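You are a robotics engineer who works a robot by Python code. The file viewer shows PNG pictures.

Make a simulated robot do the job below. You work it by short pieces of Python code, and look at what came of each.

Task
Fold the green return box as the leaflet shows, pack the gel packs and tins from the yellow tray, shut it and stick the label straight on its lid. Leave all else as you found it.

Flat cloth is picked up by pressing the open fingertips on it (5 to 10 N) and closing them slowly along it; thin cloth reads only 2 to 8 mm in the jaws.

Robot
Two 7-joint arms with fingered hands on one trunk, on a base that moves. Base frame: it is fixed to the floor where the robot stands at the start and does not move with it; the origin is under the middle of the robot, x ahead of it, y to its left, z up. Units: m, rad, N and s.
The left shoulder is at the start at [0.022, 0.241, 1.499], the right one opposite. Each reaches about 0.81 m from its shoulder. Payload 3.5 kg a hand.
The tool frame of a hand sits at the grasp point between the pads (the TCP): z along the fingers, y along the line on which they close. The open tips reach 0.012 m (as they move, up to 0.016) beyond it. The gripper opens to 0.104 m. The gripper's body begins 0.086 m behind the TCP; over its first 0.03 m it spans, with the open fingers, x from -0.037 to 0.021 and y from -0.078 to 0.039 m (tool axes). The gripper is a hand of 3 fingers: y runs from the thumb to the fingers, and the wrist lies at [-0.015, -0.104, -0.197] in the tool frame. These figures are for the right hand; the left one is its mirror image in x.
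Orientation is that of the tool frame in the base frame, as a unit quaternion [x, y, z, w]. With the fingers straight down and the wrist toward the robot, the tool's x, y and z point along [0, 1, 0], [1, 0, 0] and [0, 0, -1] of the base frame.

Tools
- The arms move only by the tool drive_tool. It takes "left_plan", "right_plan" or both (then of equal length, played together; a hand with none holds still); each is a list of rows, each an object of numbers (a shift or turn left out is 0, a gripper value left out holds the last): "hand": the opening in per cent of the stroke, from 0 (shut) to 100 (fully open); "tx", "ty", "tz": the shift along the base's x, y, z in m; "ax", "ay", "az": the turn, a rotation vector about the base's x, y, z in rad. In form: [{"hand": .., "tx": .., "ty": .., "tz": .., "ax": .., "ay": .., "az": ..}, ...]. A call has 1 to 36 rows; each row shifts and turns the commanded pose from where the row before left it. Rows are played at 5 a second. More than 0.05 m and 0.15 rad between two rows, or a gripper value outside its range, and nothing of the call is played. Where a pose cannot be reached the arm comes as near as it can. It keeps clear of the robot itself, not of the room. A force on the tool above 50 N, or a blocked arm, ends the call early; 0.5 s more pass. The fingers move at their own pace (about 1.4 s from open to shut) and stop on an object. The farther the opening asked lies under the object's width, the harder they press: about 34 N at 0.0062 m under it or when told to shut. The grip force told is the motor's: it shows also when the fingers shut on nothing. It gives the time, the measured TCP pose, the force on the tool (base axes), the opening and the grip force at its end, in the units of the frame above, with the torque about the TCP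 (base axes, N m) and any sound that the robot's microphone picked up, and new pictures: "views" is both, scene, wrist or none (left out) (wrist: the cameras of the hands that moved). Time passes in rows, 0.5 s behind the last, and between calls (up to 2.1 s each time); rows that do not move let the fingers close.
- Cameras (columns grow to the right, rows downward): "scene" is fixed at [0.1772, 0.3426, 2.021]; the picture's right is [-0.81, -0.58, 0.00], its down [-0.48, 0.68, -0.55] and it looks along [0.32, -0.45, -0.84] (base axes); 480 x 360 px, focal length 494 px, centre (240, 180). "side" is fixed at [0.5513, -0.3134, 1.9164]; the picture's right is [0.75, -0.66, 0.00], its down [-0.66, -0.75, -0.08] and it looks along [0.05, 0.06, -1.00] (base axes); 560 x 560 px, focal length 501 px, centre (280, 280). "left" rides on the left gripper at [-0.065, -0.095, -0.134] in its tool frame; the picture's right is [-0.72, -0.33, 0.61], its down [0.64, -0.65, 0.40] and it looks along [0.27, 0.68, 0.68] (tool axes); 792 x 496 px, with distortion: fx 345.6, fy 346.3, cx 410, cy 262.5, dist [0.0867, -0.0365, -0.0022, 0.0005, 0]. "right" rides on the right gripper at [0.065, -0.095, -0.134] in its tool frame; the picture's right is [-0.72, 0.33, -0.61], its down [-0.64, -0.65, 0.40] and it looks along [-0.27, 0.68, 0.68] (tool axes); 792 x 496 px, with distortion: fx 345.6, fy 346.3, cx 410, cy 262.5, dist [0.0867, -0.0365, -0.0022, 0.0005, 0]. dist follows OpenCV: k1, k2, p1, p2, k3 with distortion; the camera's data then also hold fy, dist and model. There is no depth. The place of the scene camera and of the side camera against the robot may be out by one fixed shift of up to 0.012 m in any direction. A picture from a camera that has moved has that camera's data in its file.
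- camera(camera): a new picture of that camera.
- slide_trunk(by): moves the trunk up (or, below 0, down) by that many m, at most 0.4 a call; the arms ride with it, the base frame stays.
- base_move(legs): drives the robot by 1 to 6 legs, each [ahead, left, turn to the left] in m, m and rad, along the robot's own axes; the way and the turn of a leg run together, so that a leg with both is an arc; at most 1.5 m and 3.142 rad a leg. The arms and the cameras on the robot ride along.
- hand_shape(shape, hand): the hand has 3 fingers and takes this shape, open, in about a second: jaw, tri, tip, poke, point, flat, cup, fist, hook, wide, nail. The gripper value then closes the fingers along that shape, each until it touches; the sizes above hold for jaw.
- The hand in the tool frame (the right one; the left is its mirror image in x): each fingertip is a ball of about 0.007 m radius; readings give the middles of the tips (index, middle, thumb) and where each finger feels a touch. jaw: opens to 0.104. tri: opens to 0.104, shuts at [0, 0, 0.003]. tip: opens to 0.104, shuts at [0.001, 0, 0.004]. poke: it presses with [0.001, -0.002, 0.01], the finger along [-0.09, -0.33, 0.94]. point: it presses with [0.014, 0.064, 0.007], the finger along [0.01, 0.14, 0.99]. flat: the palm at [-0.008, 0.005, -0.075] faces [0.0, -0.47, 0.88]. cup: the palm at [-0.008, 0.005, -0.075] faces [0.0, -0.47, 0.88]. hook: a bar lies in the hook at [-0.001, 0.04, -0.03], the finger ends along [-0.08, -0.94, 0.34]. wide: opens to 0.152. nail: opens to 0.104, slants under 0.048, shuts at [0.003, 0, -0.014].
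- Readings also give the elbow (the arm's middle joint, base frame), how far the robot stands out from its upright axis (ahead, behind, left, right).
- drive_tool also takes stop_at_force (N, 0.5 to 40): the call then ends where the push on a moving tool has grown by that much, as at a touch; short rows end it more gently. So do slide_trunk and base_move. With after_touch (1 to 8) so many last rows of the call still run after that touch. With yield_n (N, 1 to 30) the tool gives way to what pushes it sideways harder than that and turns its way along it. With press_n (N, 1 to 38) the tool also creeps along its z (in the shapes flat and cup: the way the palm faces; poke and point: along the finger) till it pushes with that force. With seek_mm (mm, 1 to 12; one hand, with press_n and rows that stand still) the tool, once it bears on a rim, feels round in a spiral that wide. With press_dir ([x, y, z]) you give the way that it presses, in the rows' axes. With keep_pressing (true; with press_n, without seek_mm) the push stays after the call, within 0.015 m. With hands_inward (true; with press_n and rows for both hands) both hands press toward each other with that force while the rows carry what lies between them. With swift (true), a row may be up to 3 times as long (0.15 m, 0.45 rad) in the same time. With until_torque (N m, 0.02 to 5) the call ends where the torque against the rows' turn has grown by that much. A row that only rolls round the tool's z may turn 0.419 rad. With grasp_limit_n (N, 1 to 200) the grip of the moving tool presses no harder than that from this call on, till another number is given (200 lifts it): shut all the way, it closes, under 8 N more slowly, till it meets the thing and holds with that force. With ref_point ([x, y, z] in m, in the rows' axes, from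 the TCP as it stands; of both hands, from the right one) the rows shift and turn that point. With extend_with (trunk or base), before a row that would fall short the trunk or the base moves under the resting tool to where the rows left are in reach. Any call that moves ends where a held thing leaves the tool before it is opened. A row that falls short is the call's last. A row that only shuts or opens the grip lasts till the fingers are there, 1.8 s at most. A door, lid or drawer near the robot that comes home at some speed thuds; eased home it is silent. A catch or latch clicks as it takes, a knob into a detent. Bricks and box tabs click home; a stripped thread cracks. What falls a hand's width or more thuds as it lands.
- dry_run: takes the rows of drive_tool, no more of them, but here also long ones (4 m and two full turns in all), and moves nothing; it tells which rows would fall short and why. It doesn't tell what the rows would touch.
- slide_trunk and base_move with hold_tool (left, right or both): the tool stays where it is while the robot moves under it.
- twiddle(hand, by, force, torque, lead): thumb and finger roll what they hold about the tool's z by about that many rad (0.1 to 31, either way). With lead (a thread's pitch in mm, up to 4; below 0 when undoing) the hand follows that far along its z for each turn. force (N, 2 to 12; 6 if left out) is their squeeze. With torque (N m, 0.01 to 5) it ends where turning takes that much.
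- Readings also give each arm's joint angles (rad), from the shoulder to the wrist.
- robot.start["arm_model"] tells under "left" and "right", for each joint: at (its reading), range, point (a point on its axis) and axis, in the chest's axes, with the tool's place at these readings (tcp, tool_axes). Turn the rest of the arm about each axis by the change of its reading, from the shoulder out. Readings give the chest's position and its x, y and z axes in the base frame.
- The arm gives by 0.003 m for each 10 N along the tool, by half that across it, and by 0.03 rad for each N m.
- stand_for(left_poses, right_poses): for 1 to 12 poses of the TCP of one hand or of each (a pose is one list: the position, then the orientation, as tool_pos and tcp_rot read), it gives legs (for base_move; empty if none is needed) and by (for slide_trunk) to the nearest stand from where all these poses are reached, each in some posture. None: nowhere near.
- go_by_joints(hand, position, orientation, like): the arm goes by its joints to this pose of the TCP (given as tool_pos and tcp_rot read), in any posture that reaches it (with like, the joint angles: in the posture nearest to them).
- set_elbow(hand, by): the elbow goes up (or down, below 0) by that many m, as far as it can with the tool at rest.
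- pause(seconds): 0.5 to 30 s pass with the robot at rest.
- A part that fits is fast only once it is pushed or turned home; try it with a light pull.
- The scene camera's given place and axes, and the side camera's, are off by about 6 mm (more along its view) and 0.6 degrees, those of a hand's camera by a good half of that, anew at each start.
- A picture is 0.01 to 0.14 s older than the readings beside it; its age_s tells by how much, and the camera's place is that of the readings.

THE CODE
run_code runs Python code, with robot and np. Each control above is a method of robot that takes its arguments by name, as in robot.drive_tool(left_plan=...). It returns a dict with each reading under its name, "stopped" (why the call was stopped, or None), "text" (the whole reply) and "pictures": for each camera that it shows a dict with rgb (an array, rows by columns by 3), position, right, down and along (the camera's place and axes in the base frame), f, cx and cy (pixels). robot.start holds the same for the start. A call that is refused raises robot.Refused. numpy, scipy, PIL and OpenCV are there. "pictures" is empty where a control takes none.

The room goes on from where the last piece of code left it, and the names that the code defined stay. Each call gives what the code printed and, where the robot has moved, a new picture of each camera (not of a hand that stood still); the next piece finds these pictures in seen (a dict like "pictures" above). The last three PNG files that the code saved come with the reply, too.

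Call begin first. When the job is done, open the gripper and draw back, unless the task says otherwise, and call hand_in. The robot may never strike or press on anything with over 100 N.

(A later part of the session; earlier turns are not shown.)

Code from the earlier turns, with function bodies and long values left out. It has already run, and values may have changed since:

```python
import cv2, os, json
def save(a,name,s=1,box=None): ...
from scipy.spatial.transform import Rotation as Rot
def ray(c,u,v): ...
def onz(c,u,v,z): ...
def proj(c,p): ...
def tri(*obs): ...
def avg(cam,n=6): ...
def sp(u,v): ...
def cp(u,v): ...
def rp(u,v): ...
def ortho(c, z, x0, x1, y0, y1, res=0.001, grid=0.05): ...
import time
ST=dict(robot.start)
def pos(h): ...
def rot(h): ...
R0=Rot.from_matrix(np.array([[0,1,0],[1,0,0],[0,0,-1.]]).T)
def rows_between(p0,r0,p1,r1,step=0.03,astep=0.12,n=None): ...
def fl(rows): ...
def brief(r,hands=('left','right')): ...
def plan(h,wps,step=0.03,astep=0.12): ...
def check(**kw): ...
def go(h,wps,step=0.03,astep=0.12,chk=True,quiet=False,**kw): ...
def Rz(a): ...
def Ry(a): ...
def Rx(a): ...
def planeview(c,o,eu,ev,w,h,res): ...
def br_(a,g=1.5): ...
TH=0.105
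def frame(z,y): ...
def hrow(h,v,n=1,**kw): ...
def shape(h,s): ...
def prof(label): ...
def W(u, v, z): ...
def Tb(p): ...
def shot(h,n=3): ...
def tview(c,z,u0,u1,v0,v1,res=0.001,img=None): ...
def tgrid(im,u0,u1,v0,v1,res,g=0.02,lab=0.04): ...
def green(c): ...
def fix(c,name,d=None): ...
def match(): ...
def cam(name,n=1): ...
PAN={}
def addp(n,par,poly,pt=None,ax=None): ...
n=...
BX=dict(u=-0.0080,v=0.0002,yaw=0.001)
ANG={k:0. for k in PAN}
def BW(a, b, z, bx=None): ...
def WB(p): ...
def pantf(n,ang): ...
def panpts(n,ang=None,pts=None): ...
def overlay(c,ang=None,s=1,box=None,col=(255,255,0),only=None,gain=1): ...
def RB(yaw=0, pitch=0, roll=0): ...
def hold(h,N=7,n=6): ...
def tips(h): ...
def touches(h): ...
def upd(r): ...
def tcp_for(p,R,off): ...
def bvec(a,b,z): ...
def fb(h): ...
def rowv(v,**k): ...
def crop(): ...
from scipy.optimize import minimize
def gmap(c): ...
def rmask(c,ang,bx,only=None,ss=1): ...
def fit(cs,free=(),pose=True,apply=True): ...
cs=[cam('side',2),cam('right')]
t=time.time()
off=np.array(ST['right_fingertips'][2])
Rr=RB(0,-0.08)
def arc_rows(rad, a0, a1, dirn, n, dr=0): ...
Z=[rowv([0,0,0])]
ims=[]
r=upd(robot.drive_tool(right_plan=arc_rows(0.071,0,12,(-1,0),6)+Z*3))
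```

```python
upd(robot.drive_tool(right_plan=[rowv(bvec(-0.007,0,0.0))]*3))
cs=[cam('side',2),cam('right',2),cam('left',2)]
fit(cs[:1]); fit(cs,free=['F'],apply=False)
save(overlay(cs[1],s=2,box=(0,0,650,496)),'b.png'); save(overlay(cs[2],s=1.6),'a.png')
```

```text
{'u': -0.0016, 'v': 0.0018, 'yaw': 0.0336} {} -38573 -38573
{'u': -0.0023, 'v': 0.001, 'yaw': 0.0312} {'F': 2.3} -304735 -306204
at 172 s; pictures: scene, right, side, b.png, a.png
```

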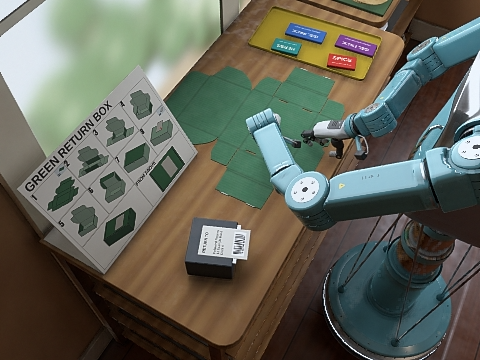

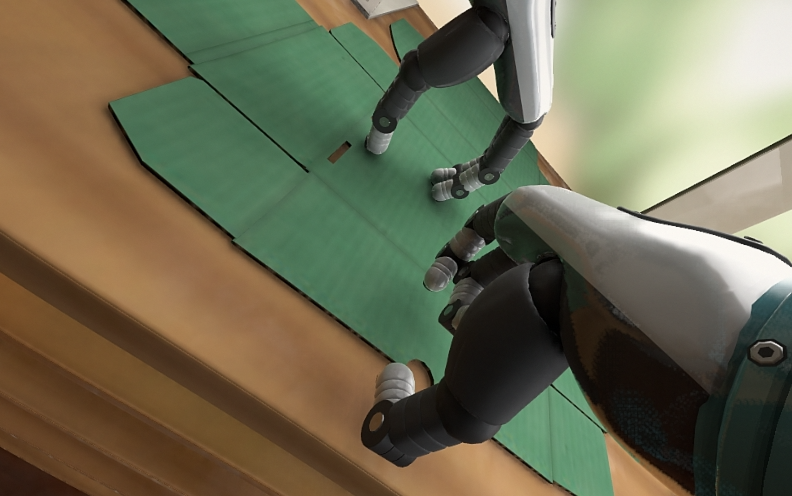

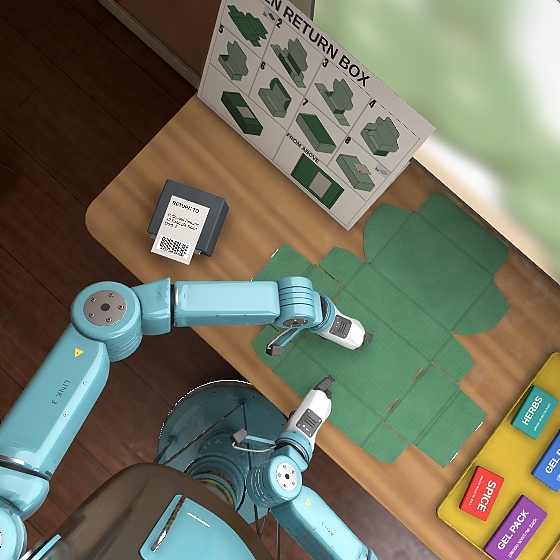

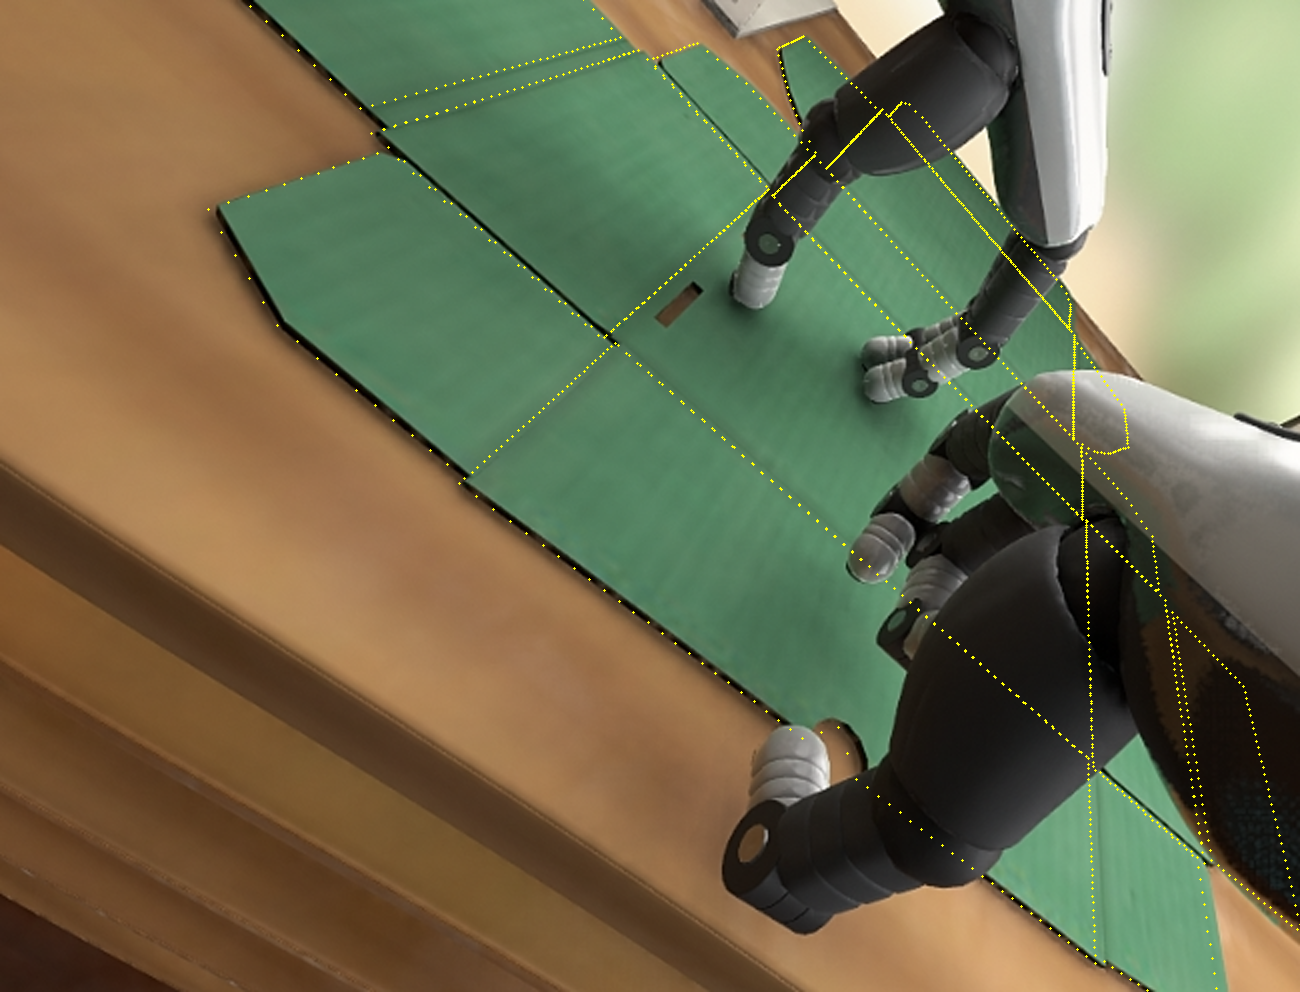

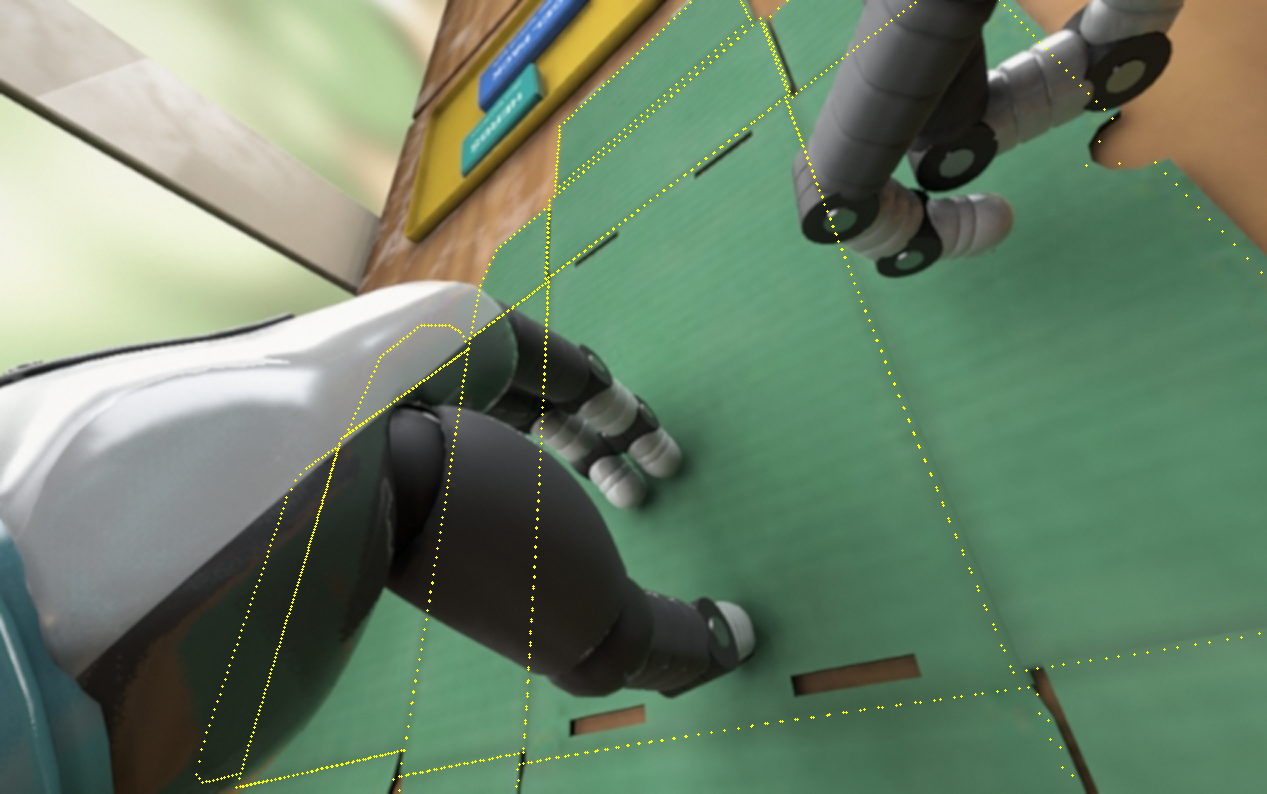

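```python
BX.update(u=-0.002,v=0.0013,yaw=0.032)
go('right',[(BW(-0.16,0.0,0.07),RB(0)),(BW(-0.20,-0.20,0.12),RB(0.2))],quiet=True)
go('left',[(BW(0.0,0.07,0.06),None)],quiet=True)
shape('left','wide'); hrow('left',100)
go('left',[(BW(0.015,0.0,0.04),RB(-1.5)),(BW(0.015,0.0,0.008),RB(-1.5))])
go('left',[(BW(0.015,0.0,-0.01),RB(-1.5))],step=0.002,stop_at_force=2)
hold('left',8); print(ST['left_fingertips'],ST.get('left_touch'),ST['left_joint angles'])
d=Rz(TH).apply([-0.075,0,0]); n=15
rows=[rowv(d/n,az=-0.032/n)]*n+Z*2
if check(left_plan=rows):
    r=upd(robot.drive_tool(left_plan=rows,press_n=8,press_dir=[0,0,-1],keep_pressing=True)); brief(r,('left',))
    BX.update(u=BX['u']-0.075,yaw=0.0)
    cs=[cam('side',2),cam('right',2),cam('left',2)]
    fit(cs[:1]); 
    save(overlay(cs[1],s=1.6),'b.png')
```

```text
DRY: right hand would fall short: row 10, 11 (row 10: joint 4 at its end (1 is at the shoulder); short by 0.027 m and 0.017 rad; the last pose is in reach with the trunk moved by 0.05 m; with extend_with the robot looks for a place from which the rows are in reach)
right fingertips at the last pose, as now bent (base frame): [[0.478, -0.687, 1.033], [0.447, -0.708, 1.067], [0.418, -0.708, 1.034]]
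Traceback (most recent call last):
  File "code26", line 3, in <module>
    go('right',[(BW(-0.16,0.0,0.07),RB(0)),(BW(-0.20,-0.20,0.12),RB(0.2))],quiet=True)
    ~~^^^^^^^^^^^^^^^^^^^^^^^^^^^^^^^^^^^^^^^^^^^^^^^^^^^^^^^^^^^^^^^^^^^^^^^^^^^^^^^^
  File "code5", line 28, in go
    if chk and len(rows)<=36 and not check(**{h+'_plan':rows}): raise Exception('dry run short')
                                                                ^^^^^^^^^^^^^^^^^^^^^^^^^^^^^^^^
Exception: dry run short
at 172 s; pictures: scene, side
```

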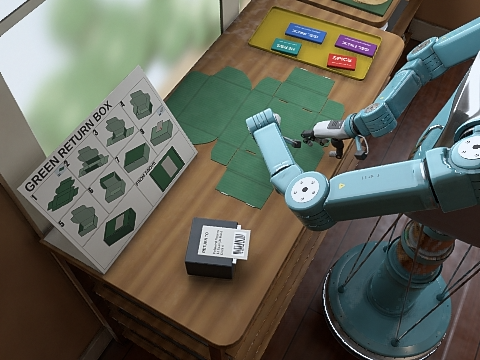

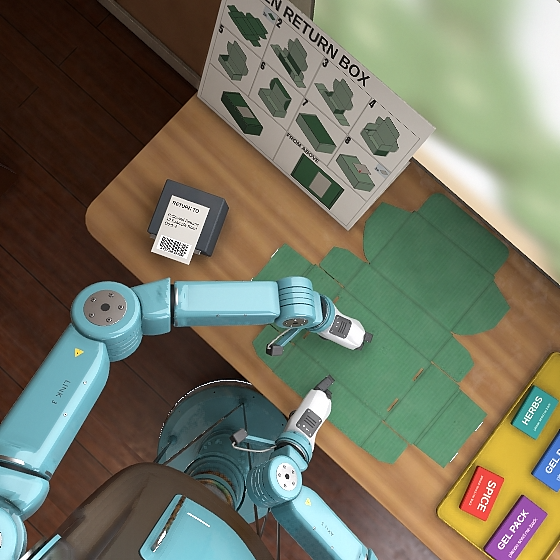

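```python
go('right',[(BW(-0.16,0.0,0.06),RB(0)),(BW(-0.10,-0.24,0.12),RB(0.4))],quiet=True)
go('left',[(BW(0.0,0.07,0.06),None)],quiet=True)
shape('left','wide'); hrow('left',100)
go('left',[(BW(0.015,0.0,0.04),RB(-1.5)),(BW(0.015,0.0,0.008),RB(-1.5))])
go('left',[(BW(0.015,0.0,-0.01),RB(-1.5))],step=0.002,stop_at_force=2)
hold('left',8); print(ST['left_fingertips'],ST.get('left_touch'),ST['left_joint angles'])
d=Rz(TH).apply([-0.075,0,0]); n=15
rows=[rowv(d/n,az=-0.032/n)]*n+Z*2
if check(left_plan=rows):
    r=upd(robot.drive_tool(left_plan=rows,press_n=8,press_dir=[0,0,-1],keep_pressing=True)); brief(r,('left',))
    BX.update(u=BX['u']-0.075,yaw=0.0)
    cs=[cam('side',2),cam('right',2),cam('left',2)]
    fit(cs[:1]); 
    save(overlay(cs[1],s=1.6),'b.png')
```

```text
time: 178.5 | Ltool_pos: [0.6308, -0.4726, 0.9088] | Ltcp_rot: [0.994, 0.105, 0.0, 0.0] | Lforce: [-0.5, -1.2, 0.6] | Lwrist_torque: [0.0, 0.03, -0.01] | Lwidth: 0.152 | Lgrasp_force: 0.0
time: 180.7 | Ltool_pos: [0.6325, -0.4696, 0.8969] | Ltcp_rot: [0.994, 0.105, 0.001, 0.0] | Lforce: [0.6, 0.1, 0.5] | Lwrist_torque: [-0.04, -0.01, 0.03] | Lwidth: 0.152 | Lgrasp_force: 0.1 | Ltouch: [-, [0.0087, 0.0868, -0.0069], -] | stopped in row 9 (left hand): the force on the tool changed by as much as was asked; the commanded pose now lies on the row's line, as far along as the tool got
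time: 182.1 | Ltool_pos: [0.6328, -0.4715, 0.8954] | Ltcp_rot: [0.994, 0.105, 0.004, 0.008] | Lforce: [-1.2, 2.8, 8.2] | Lmean force: [-1.38, 1.49, 6.34] | Lstill pressing with: 8 | Lwrist_torque: [-0.39, -0.12, -0.07] | Lwidth: 0.152 | Lgrasp_force: 0.0 | Ltouch: [-, [0.0086, 0.0865, -0.006], [0.0002, -0.0838, -0.0097]]
[[-0.0065, 0.0822, -0.0142], [0.0115, 0.0826, -0.0132], [-0.0009, -0.0836, -0.0155]] [None, [0.0086, 0.0865, -0.006], [0.0002, -0.0838, -0.0097]] [1.044, 0.07, -1.255, 0.688, 1.623, -0.923, -1.152]
time: 186.0 | Ltool_pos: [0.5608, -0.4798, 0.8946] | Ltcp_rot: [0.996, 0.09, 0.003, 0.007] | Lforce: [2.1, 0.7, 9.3] | Lmean force: [2.95, 0.17, 8.23] | Lstill pressing with: 8 | Lwrist_torque: [-0.38, -0.13, 0.01] | Lwidth: 0.152 | Lgrasp_force: 0.0 | Ltouch: [-, [0.0088, 0.0866, -0.0056], [0.0001, -0.0838, -0.0087]]
{'u': -0.0085, 'v': 0.0007, 'yaw': 0.0478} {} -38515 -38515
at 186 s; pictures: scene, right, left, side, b.png
```

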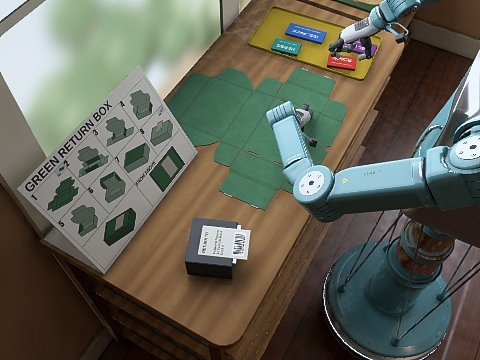

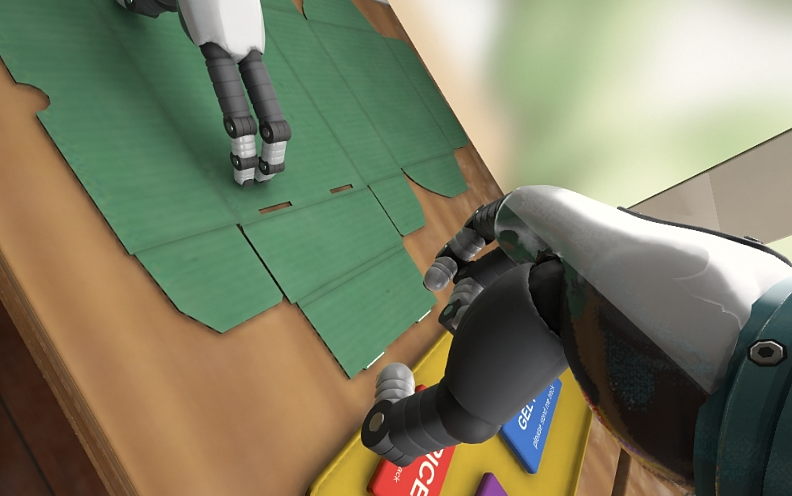

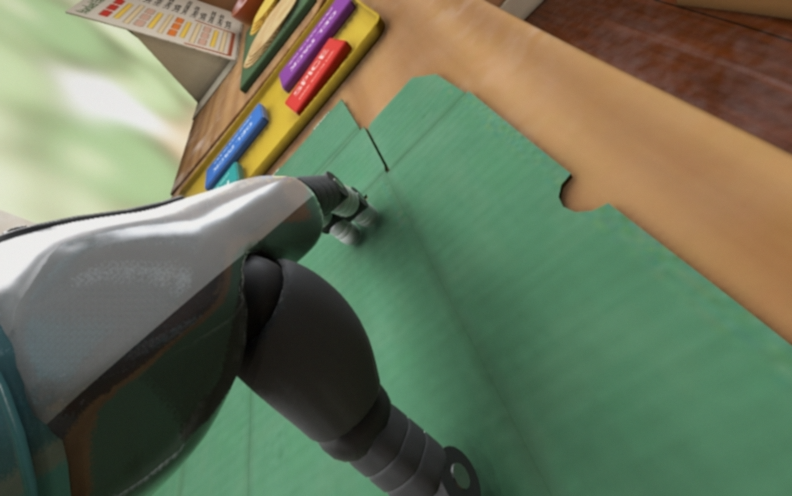

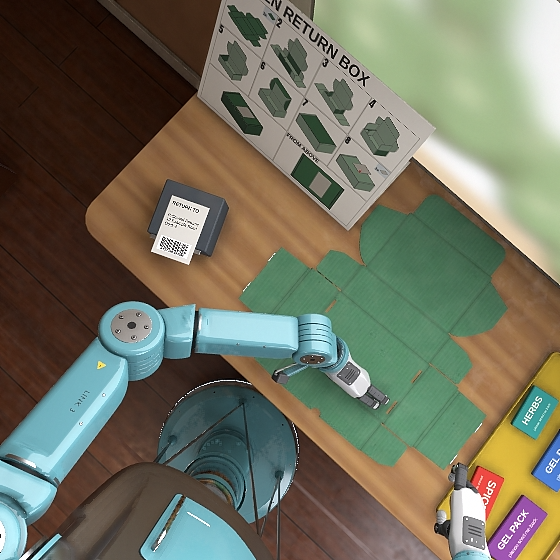

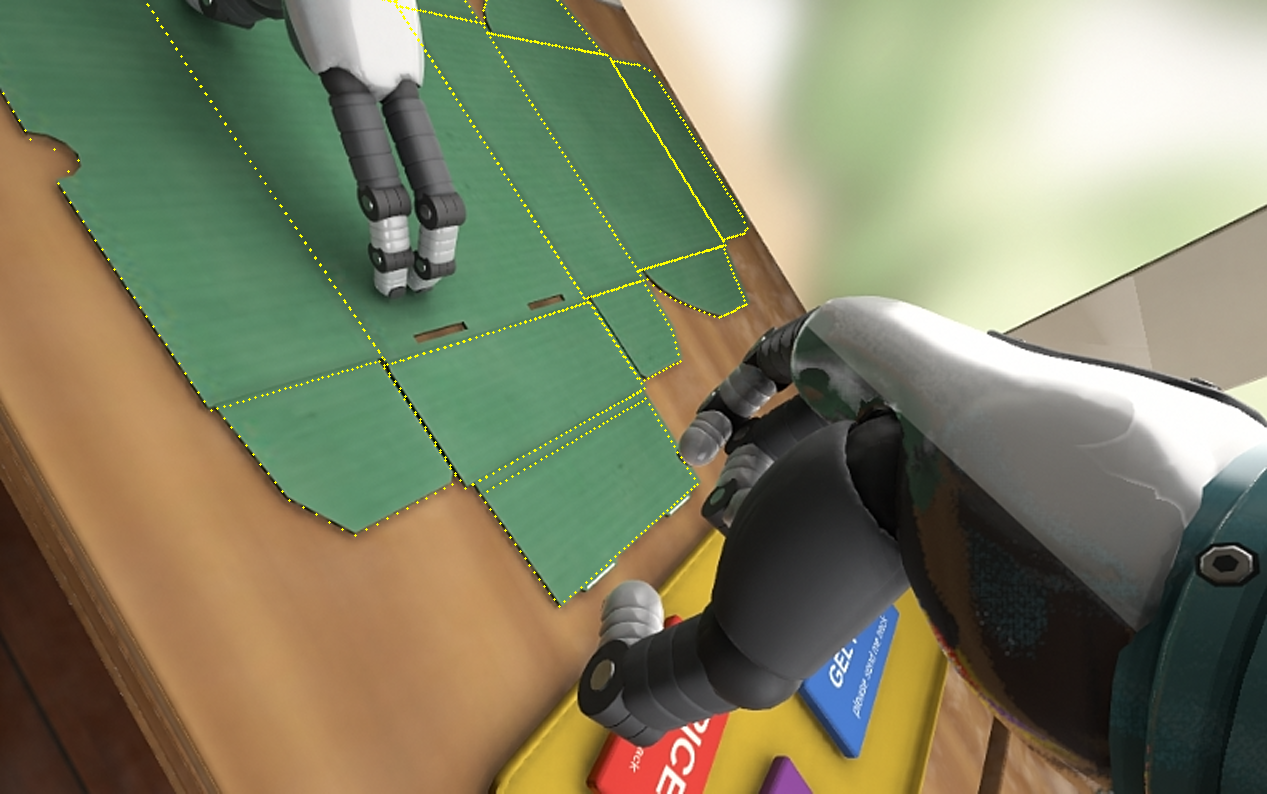

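```python
go('left',[(pos('left')+[0,0,0.025],None)],quiet=True)
def Rt(x=0,y=0,z=0): return Rot.from_rotvec([x,y,z])
RH=RB(-1.5)*Rt(y=0.25)
print(RH.apply([-1,0,0]))
go('left',[(BW(0.0,0.0,0.03),RH),(BW(0.0,0.0,0.006),RH)],quiet=True)
go('left',[(BW(0.0,0.0,-0.012),RH)],step=0.002,stop_at_force=2)
hold('left',8); print(ST['left_fingertips'],ST.get('left_touch'),ST['left_joint angles'])
d=Rz(TH).apply([-0.03,0,0]); n=8
rows=[rowv(d/n,az=-0.03/n)]*n+Z*2
if check(left_plan=rows):
    r=upd(robot.drive_tool(left_plan=rows,press_n=8,press_dir=[0,0,-1],keep_pressing=True)); brief(r,('left',))
    cs=[cam('side',2)]
    fit(cs[:1]);fit(cs[:1]); 
```

```text
[-0.9448 -0.2148 -0.2474]
time: 189.8 | Ltool_pos: [0.61, -0.4753, 0.8967] | Ltcp_rot: [0.986, 0.109, 0.122, -0.012] | Lforce: [-0.6, -0.5, 0.7] | Lwrist_torque: [-0.05, -0.02, -0.01] | Lwidth: 0.1519 | Lgrasp_force: 0.2 | Ltouch: [[-0.0062, 0.0837, -0.0086], -, -] | stopped in row 7 (left hand): the force on the tool changed by as much as was asked; the commanded pose now lies on the row's line, as far along as the tool got
time: 191.5 | Ltool_pos: [0.6112, -0.4754, 0.8947] | Ltcp_rot: [0.986, 0.109, 0.127, -0.009] | Lforce: [-1.3, 2.1, 8.5] | Lmean force: [-1.06, 1.52, 6.12] | Lstill pressing with: 8 | Lwrist_torque: [-0.22, -0.01, -0.06] | Lwidth: 0.152 | Lgrasp_force: 0.1 | Ltouch: [[-0.0089, 0.0867, -0.0106], -, [-0.0017, -0.0825, -0.0095]]
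[[-0.0065, 0.0836, -0.0152], [0.0114, 0.0835, -0.0127], [0.0004, -0.0842, -0.0166]] [[-0.0089, 0.0867, -0.0106], None, [-0.0017, -0.0825, -0.0095]] [0.958, 0.283, -1.365, 1.223, 1.178, -0.688, -0.721]
time: 194.0 | Ltool_pos: [0.5846, -0.4804, 0.8963] | Ltcp_rot: [0.987, 0.098, 0.129, -0.008] | Lforce: [3.6, -1.0, 7.9] | Lmean force: [3.57, 0.28, 8.42] | Lstill pressing with: 8 | Lwrist_torque: [-0.12, 0.1, 0.04] | Lwidth: 0.1513 | Lgrasp_force: 0.1 | Ltouch: [[-0.0089, 0.0862, -0.0101], -, [-0.0018, -0.084, -0.0089]]
{'u': -0.0168, 'v': 0.0004, 'yaw': 0.0439} {} -39265 -39265
{'u': -0.0168, 'v': 0.0004, 'yaw': 0.0436} {} -39267 -39267
at 194 s; pictures: scene, left, side
```

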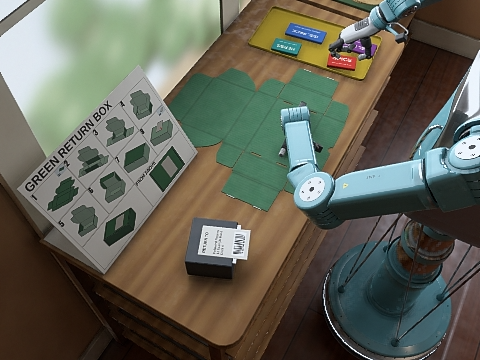

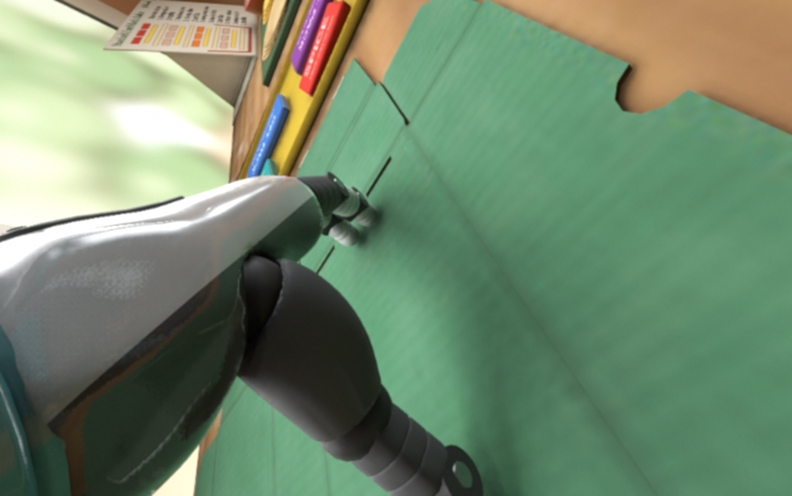

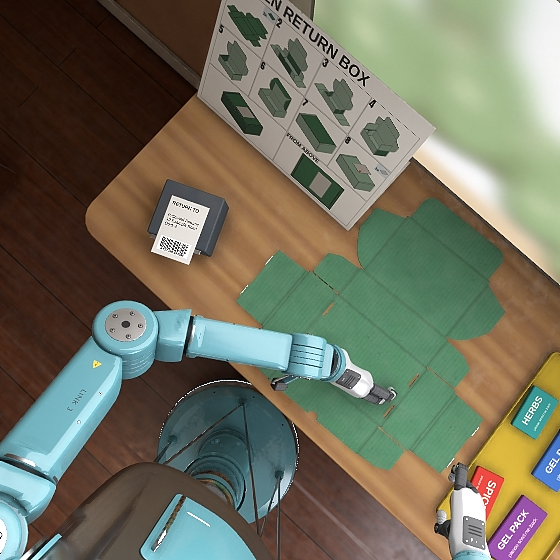

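```python
go('left',[(pos('left')+[0,0,0.06],None)],quiet=True)
shape('left','flat'); print(ST['left_fingertips'])
RF=RB(-1.0,0.25)*Rt(y=0.0)
tf=np.array(ST['left_fingertips'])
print(RF.apply(tf))
# roll so both finger pads are level
best=min(np.linspace(-0.6,0.6,61),key=lambda q:abs(np.diff((Rz(TH+BX['yaw']-1.0)*Rx(q)*Ry(0.1)*R0).apply(tf[:2])[:,2])[0])); print(best)
RF=Rz(TH+BX['yaw']-1.0)*Rx(best)*Ry(0.1)*R0; print(RF.apply(tf), RF.apply([-0.065,-0.095,-0.134]))
off=tf[:2].mean(0)
go('left',[(tcp_for(BW(0.06,0.0,0.05),RF,off),RF),(tcp_for(BW(0.06,0.0,0.02),RF,off),RF)],quiet=True)
go('left',[(tcp_for(BW(0.06,0.0,0.0),RF,off),RF)],step=0.002,stop_at_force=2)
hold('left',6); print(tips('left'),ST['left_fingertips'],ST.get('left_touch'),ST['left_joint angles'])
d=Rz(TH).apply([-0.03,0,0]); n=8
rows=[rowv(d/n)]*n+Z*2
if check(left_plan=rows):
    r=upd(robot.drive_tool(left_plan=rows,press_n=6,press_dir=[0,0,-1],keep_pressing=True)); brief(r,('left',))
    cs=[cam('side',2)]
    fit(cs[:1]);fit(cs[:1]); 
```

```text
[[-0.0108, 0.0965, -0.0241], [0.0118, 0.105, -0.0192], [-0.0546, 0.0483, -0.046]]
[[ 0.0574 -0.0819 -0.0005]
 [ 0.079  -0.0723 -0.0074]
 [-0.0027 -0.0797  0.0326]]
0.24
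[[ 0.0544 -0.0832  0.0114]
 [ 0.0772 -0.0738  0.0112]
 [-0.0125 -0.081   0.0268]] [-0.1265 -0.0029  0.1233]
time: 199.9 | Ltool_pos: [0.5972, -0.3872, 0.8969] | Ltcp_rot: [0.926, 0.354, 0.097, -0.086] | Lforce: [-0.8, 0.4, 1.2] | Lwrist_torque: [-0.11, -0.09, 0.0] | Lwidth: 0.0961 | Lgrasp_force: 0.2 | Ltouch: [[-0.013, 0.0971, -0.0181], [0.0106, 0.107, -0.0137], -] | stopped in row 9 (left hand): the force on the tool changed by as much as was asked; the commanded pose now lies on the row's line, as far along as the tool got
time: 201.6 | Ltool_pos: [0.599, -0.3881, 0.8946] | Ltcp_rot: [0.926, 0.354, 0.099, -0.079] | Lforce: [-0.5, -0.2, 4.5] | Lmean force: [-0.81, 0.73, 3.86] | Lstill pressing with: 6 | Lwrist_torque: [-0.37, -0.3, 0.03] | Lwidth: 0.0961 | Lgrasp_force: 0.2 | Ltouch: [[-0.0132, 0.0961, -0.0204], [0.0095, 0.1072, -0.0147], -]
[[ 0.0501 -0.0025  0.0088]
 [ 0.075   0.0012  0.0086]
 [-0.0006  0.0103  0.0257]] [[-0.0105, 0.0966, -0.0249], [0.0117, 0.1074, -0.02], [-0.0411, 0.0566, -0.0468]] [[-0.0132, 0.0961, -0.0204], [0.0095, 0.1072, -0.0147], None] [0.846, 0.456, -1.264, 1.501, 0.621, -0.895, 0.061]
time: 204.1 | Ltool_pos: [0.5678, -0.3913, 0.893] | Ltcp_rot: [0.926, 0.356, 0.099, -0.079] | Lforce: [0.9, 1.8, 5.2] | Lmean force: [1.28, 1.14, 5.65] | Lstill pressing with: 6 | Lwrist_torque: [-0.46, -0.3, 0.11] | Lwidth: 0.0961 | Lgrasp_force: 0.0 | Ltouch: [[-0.0123, 0.0969, -0.0199], [0.0069, 0.1072, -0.0163], -]
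{'u': -0.0256, 'v': 0.001, 'yaw': 0.0422} {} -40350 -40350
{'u': -0.0256, 'v': 0.001, 'yaw': 0.0422} {} -40350 -40350
at 204 s; pictures: scene, left, side
```

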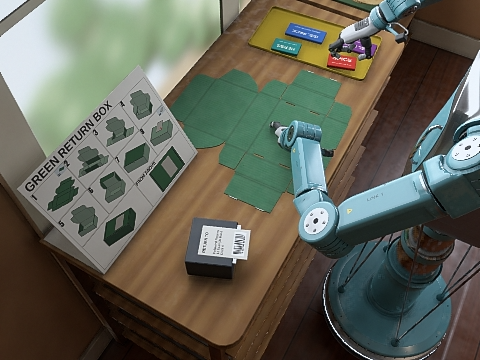

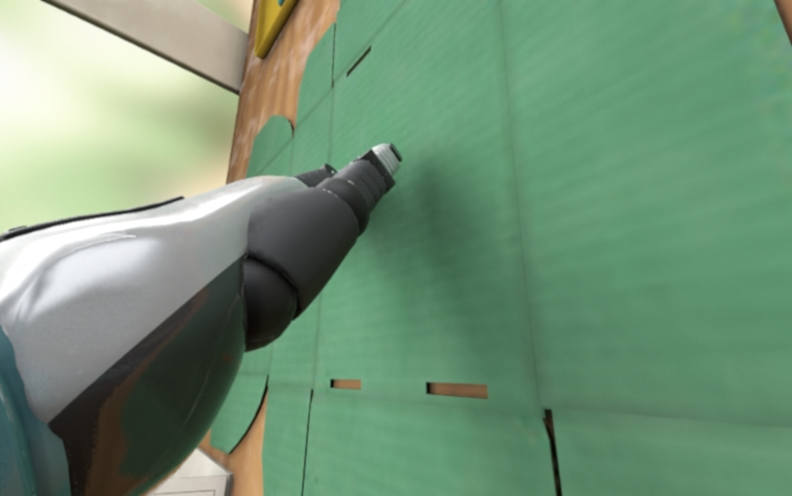

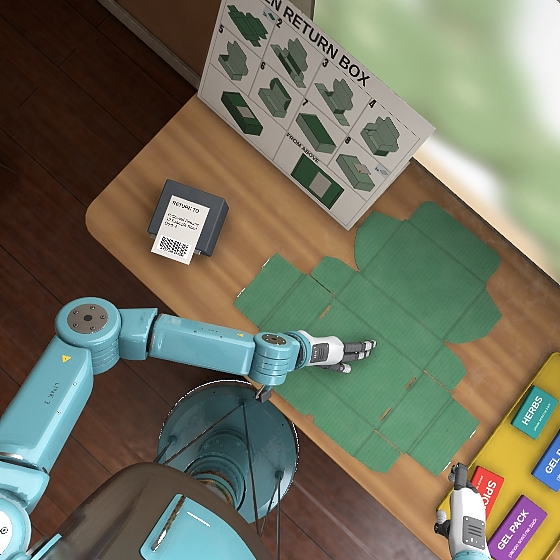

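```python
def RT(yaw=0,pitch=0,roll=0): return Rz(TH+yaw)*Rx(roll)*Ry(pitch)*R0
go('left',[(pos('left')+[0,0,0.07],None)],quiet=True)
shape('left','poke'); shape('right','poke')
go('left',[(BW(0.088,0.228,0.08),RT(-0.3)),(BW(0.088,0.228,0.022),RT(-0.3))],quiet=True)
go('right',[(BW(0.088,-0.228,0.08),RT(0.3)),(BW(0.088,-0.228,0.022),RT(0.3))],quiet=True)
for h,s in(('left',1),('right',-1)):
    go(h,[(BW(0.088,s*0.228,0.004),None)],step=0.002,stop_at_force=2); print(tips(h)[0])
cs=[cam('side',2),cam('right',2),cam('left',2)]
B=(-0.26,0.1,-0.35,0.35)
save(tgrid(tview(cs[0],0.90,*B,0.0005),*B,0.0005),'a.png')
```

```text
time: 214.4 | Ltool_pos: [0.6494, -0.2384, 0.9109] | Ltcp_rot: [0.773, 0.634, -0.001, 0.0] | Lforce: [0.1, 0.0, 0.0] | Lwrist_torque: [-0.01, -0.01, 0.02] | Lwidth: 0.0 | Lgrasp_force: 0.0 | stopped in row 8 (left hand): the force on the tool changed by as much as was asked; the commanded pose now lies on the row's line, as far along as the tool got
[0.0865 0.2253 0.0084]
time: 216.7 | Rtool_pos: [0.7139, -0.6901, 0.9104] | Rtcp_rot: [0.549, 0.836, 0.002, 0.001] | Rforce: [-1.5, 1.1, 1.5] | Rwrist_torque: [0.02, -0.02, -0.03] | Rwidth: 0.0 | Rgrasp_force: 0.1 | Rtouch: [[0.005, 0.004, 0.01], -, -] | stopped in row 9 (right hand): the force on the tool changed by as much as was asked; the commanded pose now lies on the row's line, as far along as the tool got
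[ 0.0871 -0.227   0.0076]
at 217 s; pictures: scene, right, left, side, a.png
```

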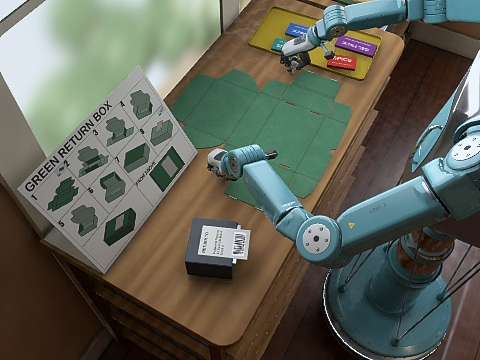

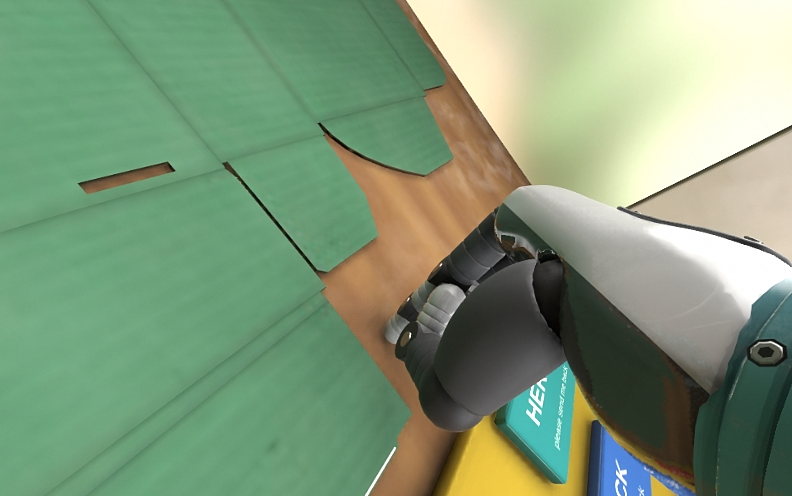

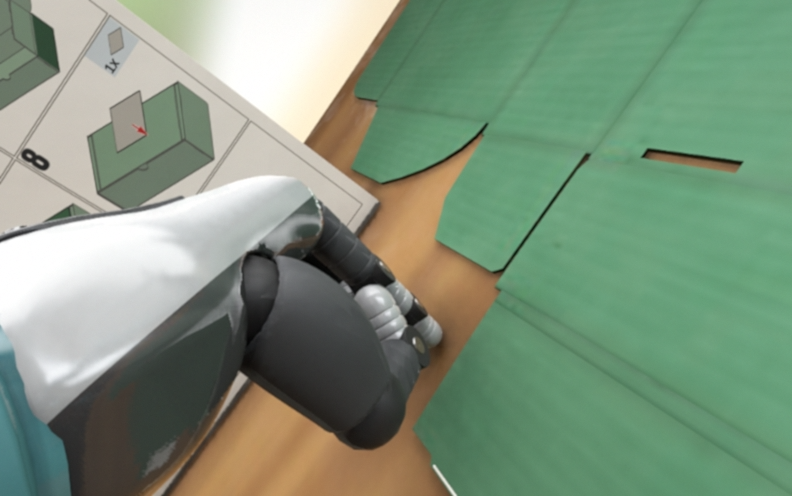

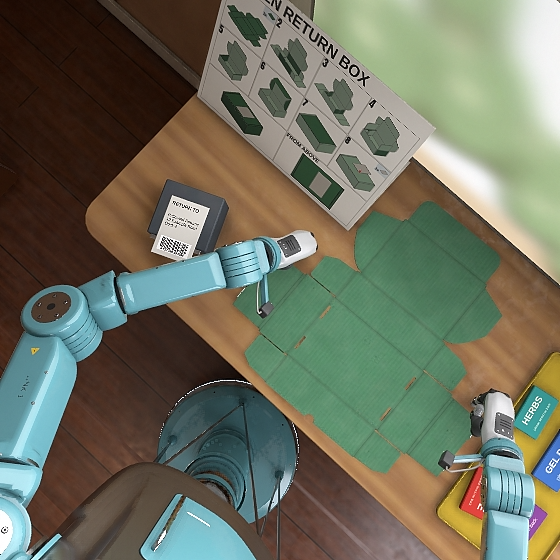

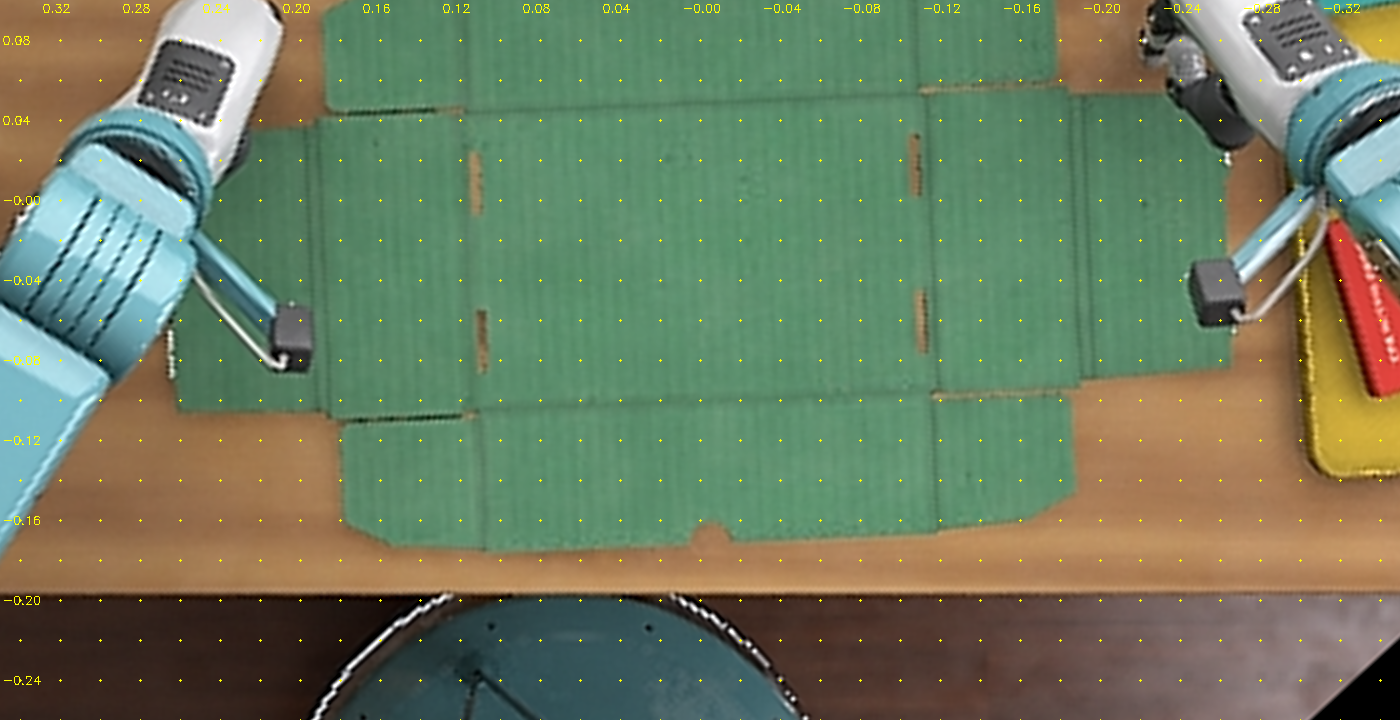

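```python
def tipT(h,i=0): return Tb(pos(h)+rot(h).apply(ST[h+'_fingertips'][i]))
n=14; pl={}
for h in('left','right'):
    t=tipT(h); d=Rz(TH).apply([-0.007-t[0],0,0]); pl[h+'_plan']=[rowv(d/n)]*n+Z*2
if check(**pl):
    r=upd(robot.drive_tool(**pl,press_n=1.5,press_dir=[0,0,-1])); brief(r)
    print(tipT('left'),tipT('right'))
    cs=[cam('side',2)]
    fit(cs[:1]);fit(cs[:1]); 
```

```text
time: 220.4 | Ltool_pos: [0.5892, -0.2434, 0.9109] | Ltcp_rot: [0.772, 0.635, 0.0, 0.001] | Lforce: [-0.8, 0.9, 3.7] | Lmean force: [0.22, -0.29, 3.04] | Lwrist_torque: [-0.02, 0.01, -0.01] | Lwidth: 0.0 | Lgrasp_force: 0.0 | Ltouch: [[-0.0041, 0.0024, 0.0103], -, -] | Rtool_pos: [0.6379, -0.6994, 0.9126] | Rtcp_rot: [0.549, 0.836, 0.001, 0.001] | Rforce: [0.7, -0.2, 2.5] | Rmean force: [0.61, -0.21, 2.3] | Rwrist_torque: [-0.04, -0.04, 0.01] | Rwidth: 0.0 | Rgrasp_force: 0.1 | Rtouch: [[0.0021, 0.0013, 0.0088], -, -]
[-0.0055  0.231   0.9083] [-0.0036 -0.2222  0.9098]
{'u': -0.0742, 'v': 0.0028, 'yaw': 0.0145} {} -43625 -43625
{'u': -0.0742, 'v': 0.0028, 'yaw': 0.0145} {} -43625 -43625
at 220 s; pictures: scene, right, left, side
```

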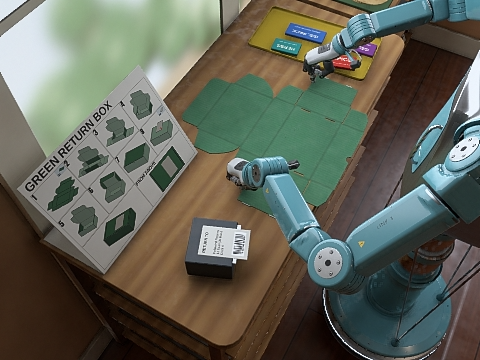

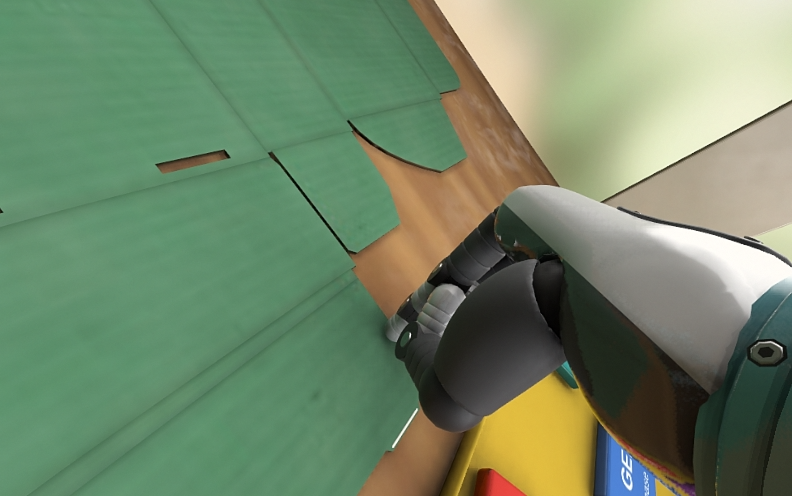

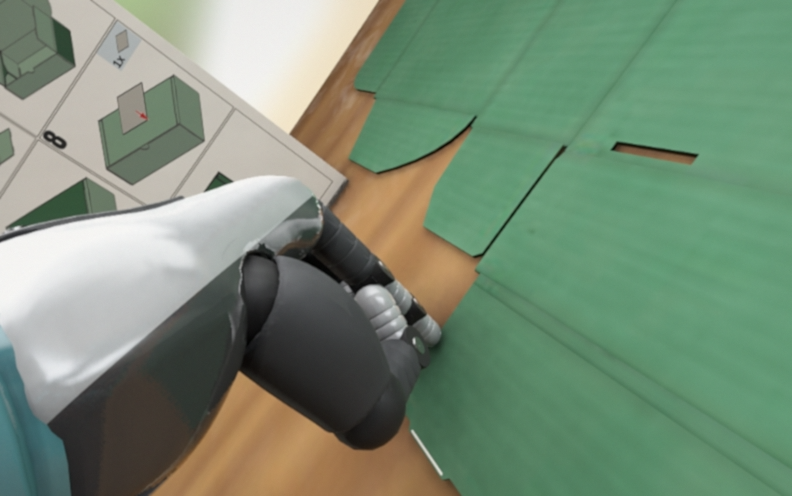

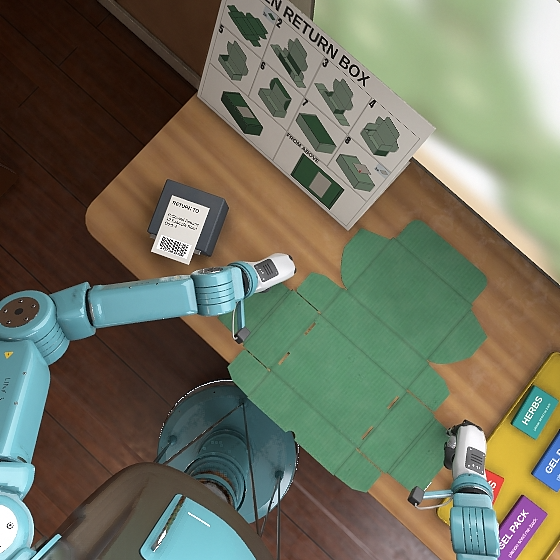

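```python
for h in('left','right'): go(h,[(pos(h)+[0,0,0.07],None)],quiet=True)
def press_at(h,a,b,R,N=12,zc=0.0152):
    go(h,[(BW(a,b,zc+0.045),R),(BW(a,b,zc+0.007),R)],quiet=True)
    go(h,[(BW(a,b,zc-0.008),R)],step=0.002,stop_at_force=2,quiet=True)
    hold(h,N)
shape('left','jaw');hrow('left',60)
press_at('left',0.02,0.055,RB(-1.3))
fit([cam('side',2)])
shape('right','nail');hrow('right',47)
off=np.array(ST['right_fingertips'][2]); Rr=RB(0.45,-0.6)
wp=[(tcp_for(BW(-0.12,-0.12,0.08),Rr,off),Rr),(tcp_for(BW(-0.165,-0.05,0.04),Rr,off),Rr),(tcp_for(BW(-0.165,-0.05,-0.013),Rr,off),Rr)]
go('right',wp)
print(tips('right'),ST['right_joint angles'],ST['right_elbow'])
```

```text
time: 229.3 | Ltool_pos: [0.5586, -0.4234, 0.9151] | Ltcp_rot: [0.981, 0.192, 0.0, 0.0] | Lforce: [-0.8, 0.9, 0.3] | Lwrist_torque: [-0.04, -0.03, -0.01] | Lwidth: 0.0625 | Lgrasp_force: 0.2 | Ltouch: [-, [0.0074, 0.0378, 0.0126], -] | stopped in row 6 (left hand): the force on the tool changed by as much as was asked; the commanded pose now lies on the row's line, as far along as the tool got
time: 230.9 | Ltool_pos: [0.5611, -0.4245, 0.9134] | Ltcp_rot: [0.981, 0.196, 0.002, 0.003] | Lforce: [-2.5, 2.0, 10.9] | Lmean force: [-1.06, 0.73, 10.39] | Lstill pressing with: 12 | Lwrist_torque: [-0.12, -0.03, -0.01] | Lwidth: 0.0626 | Lgrasp_force: 0.0 | Ltouch: [[-0.0094, 0.0412, 0.0122], [0.0075, 0.0366, 0.0124], [-0.0036, -0.0447, 0.0108]]
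{'u': -0.0742, 'v': 0.0028, 'yaw': 0.0144} {} -39323 -39323
time: 235.8 | Rtool_pos: [0.5908, -0.6688, 0.9829] | Rtcp_rot: [0.526, 0.846, 0.074, 0.042] | Rforce: [0.0, 0.0, 0.2] | Rwrist_torque: [-0.01, 0.01, 0.0] | Rwidth: 0.049 | Rgrasp_force: 0.0 | stopped in row 4 (left hand): the held thing left the tool; the commanded pose is now the measured one
[[ 0.0496 -0.1821  0.1011]
 [ 0.0158 -0.206   0.128 ]
 [-0.0098 -0.2035  0.091 ]] [0.637, 0.953, -1.03, 2.056, 0.419, -0.901, 0.819] [0.3194, -0.9726, 1.1863]
at 236 s; pictures: scene, right, left, side
```

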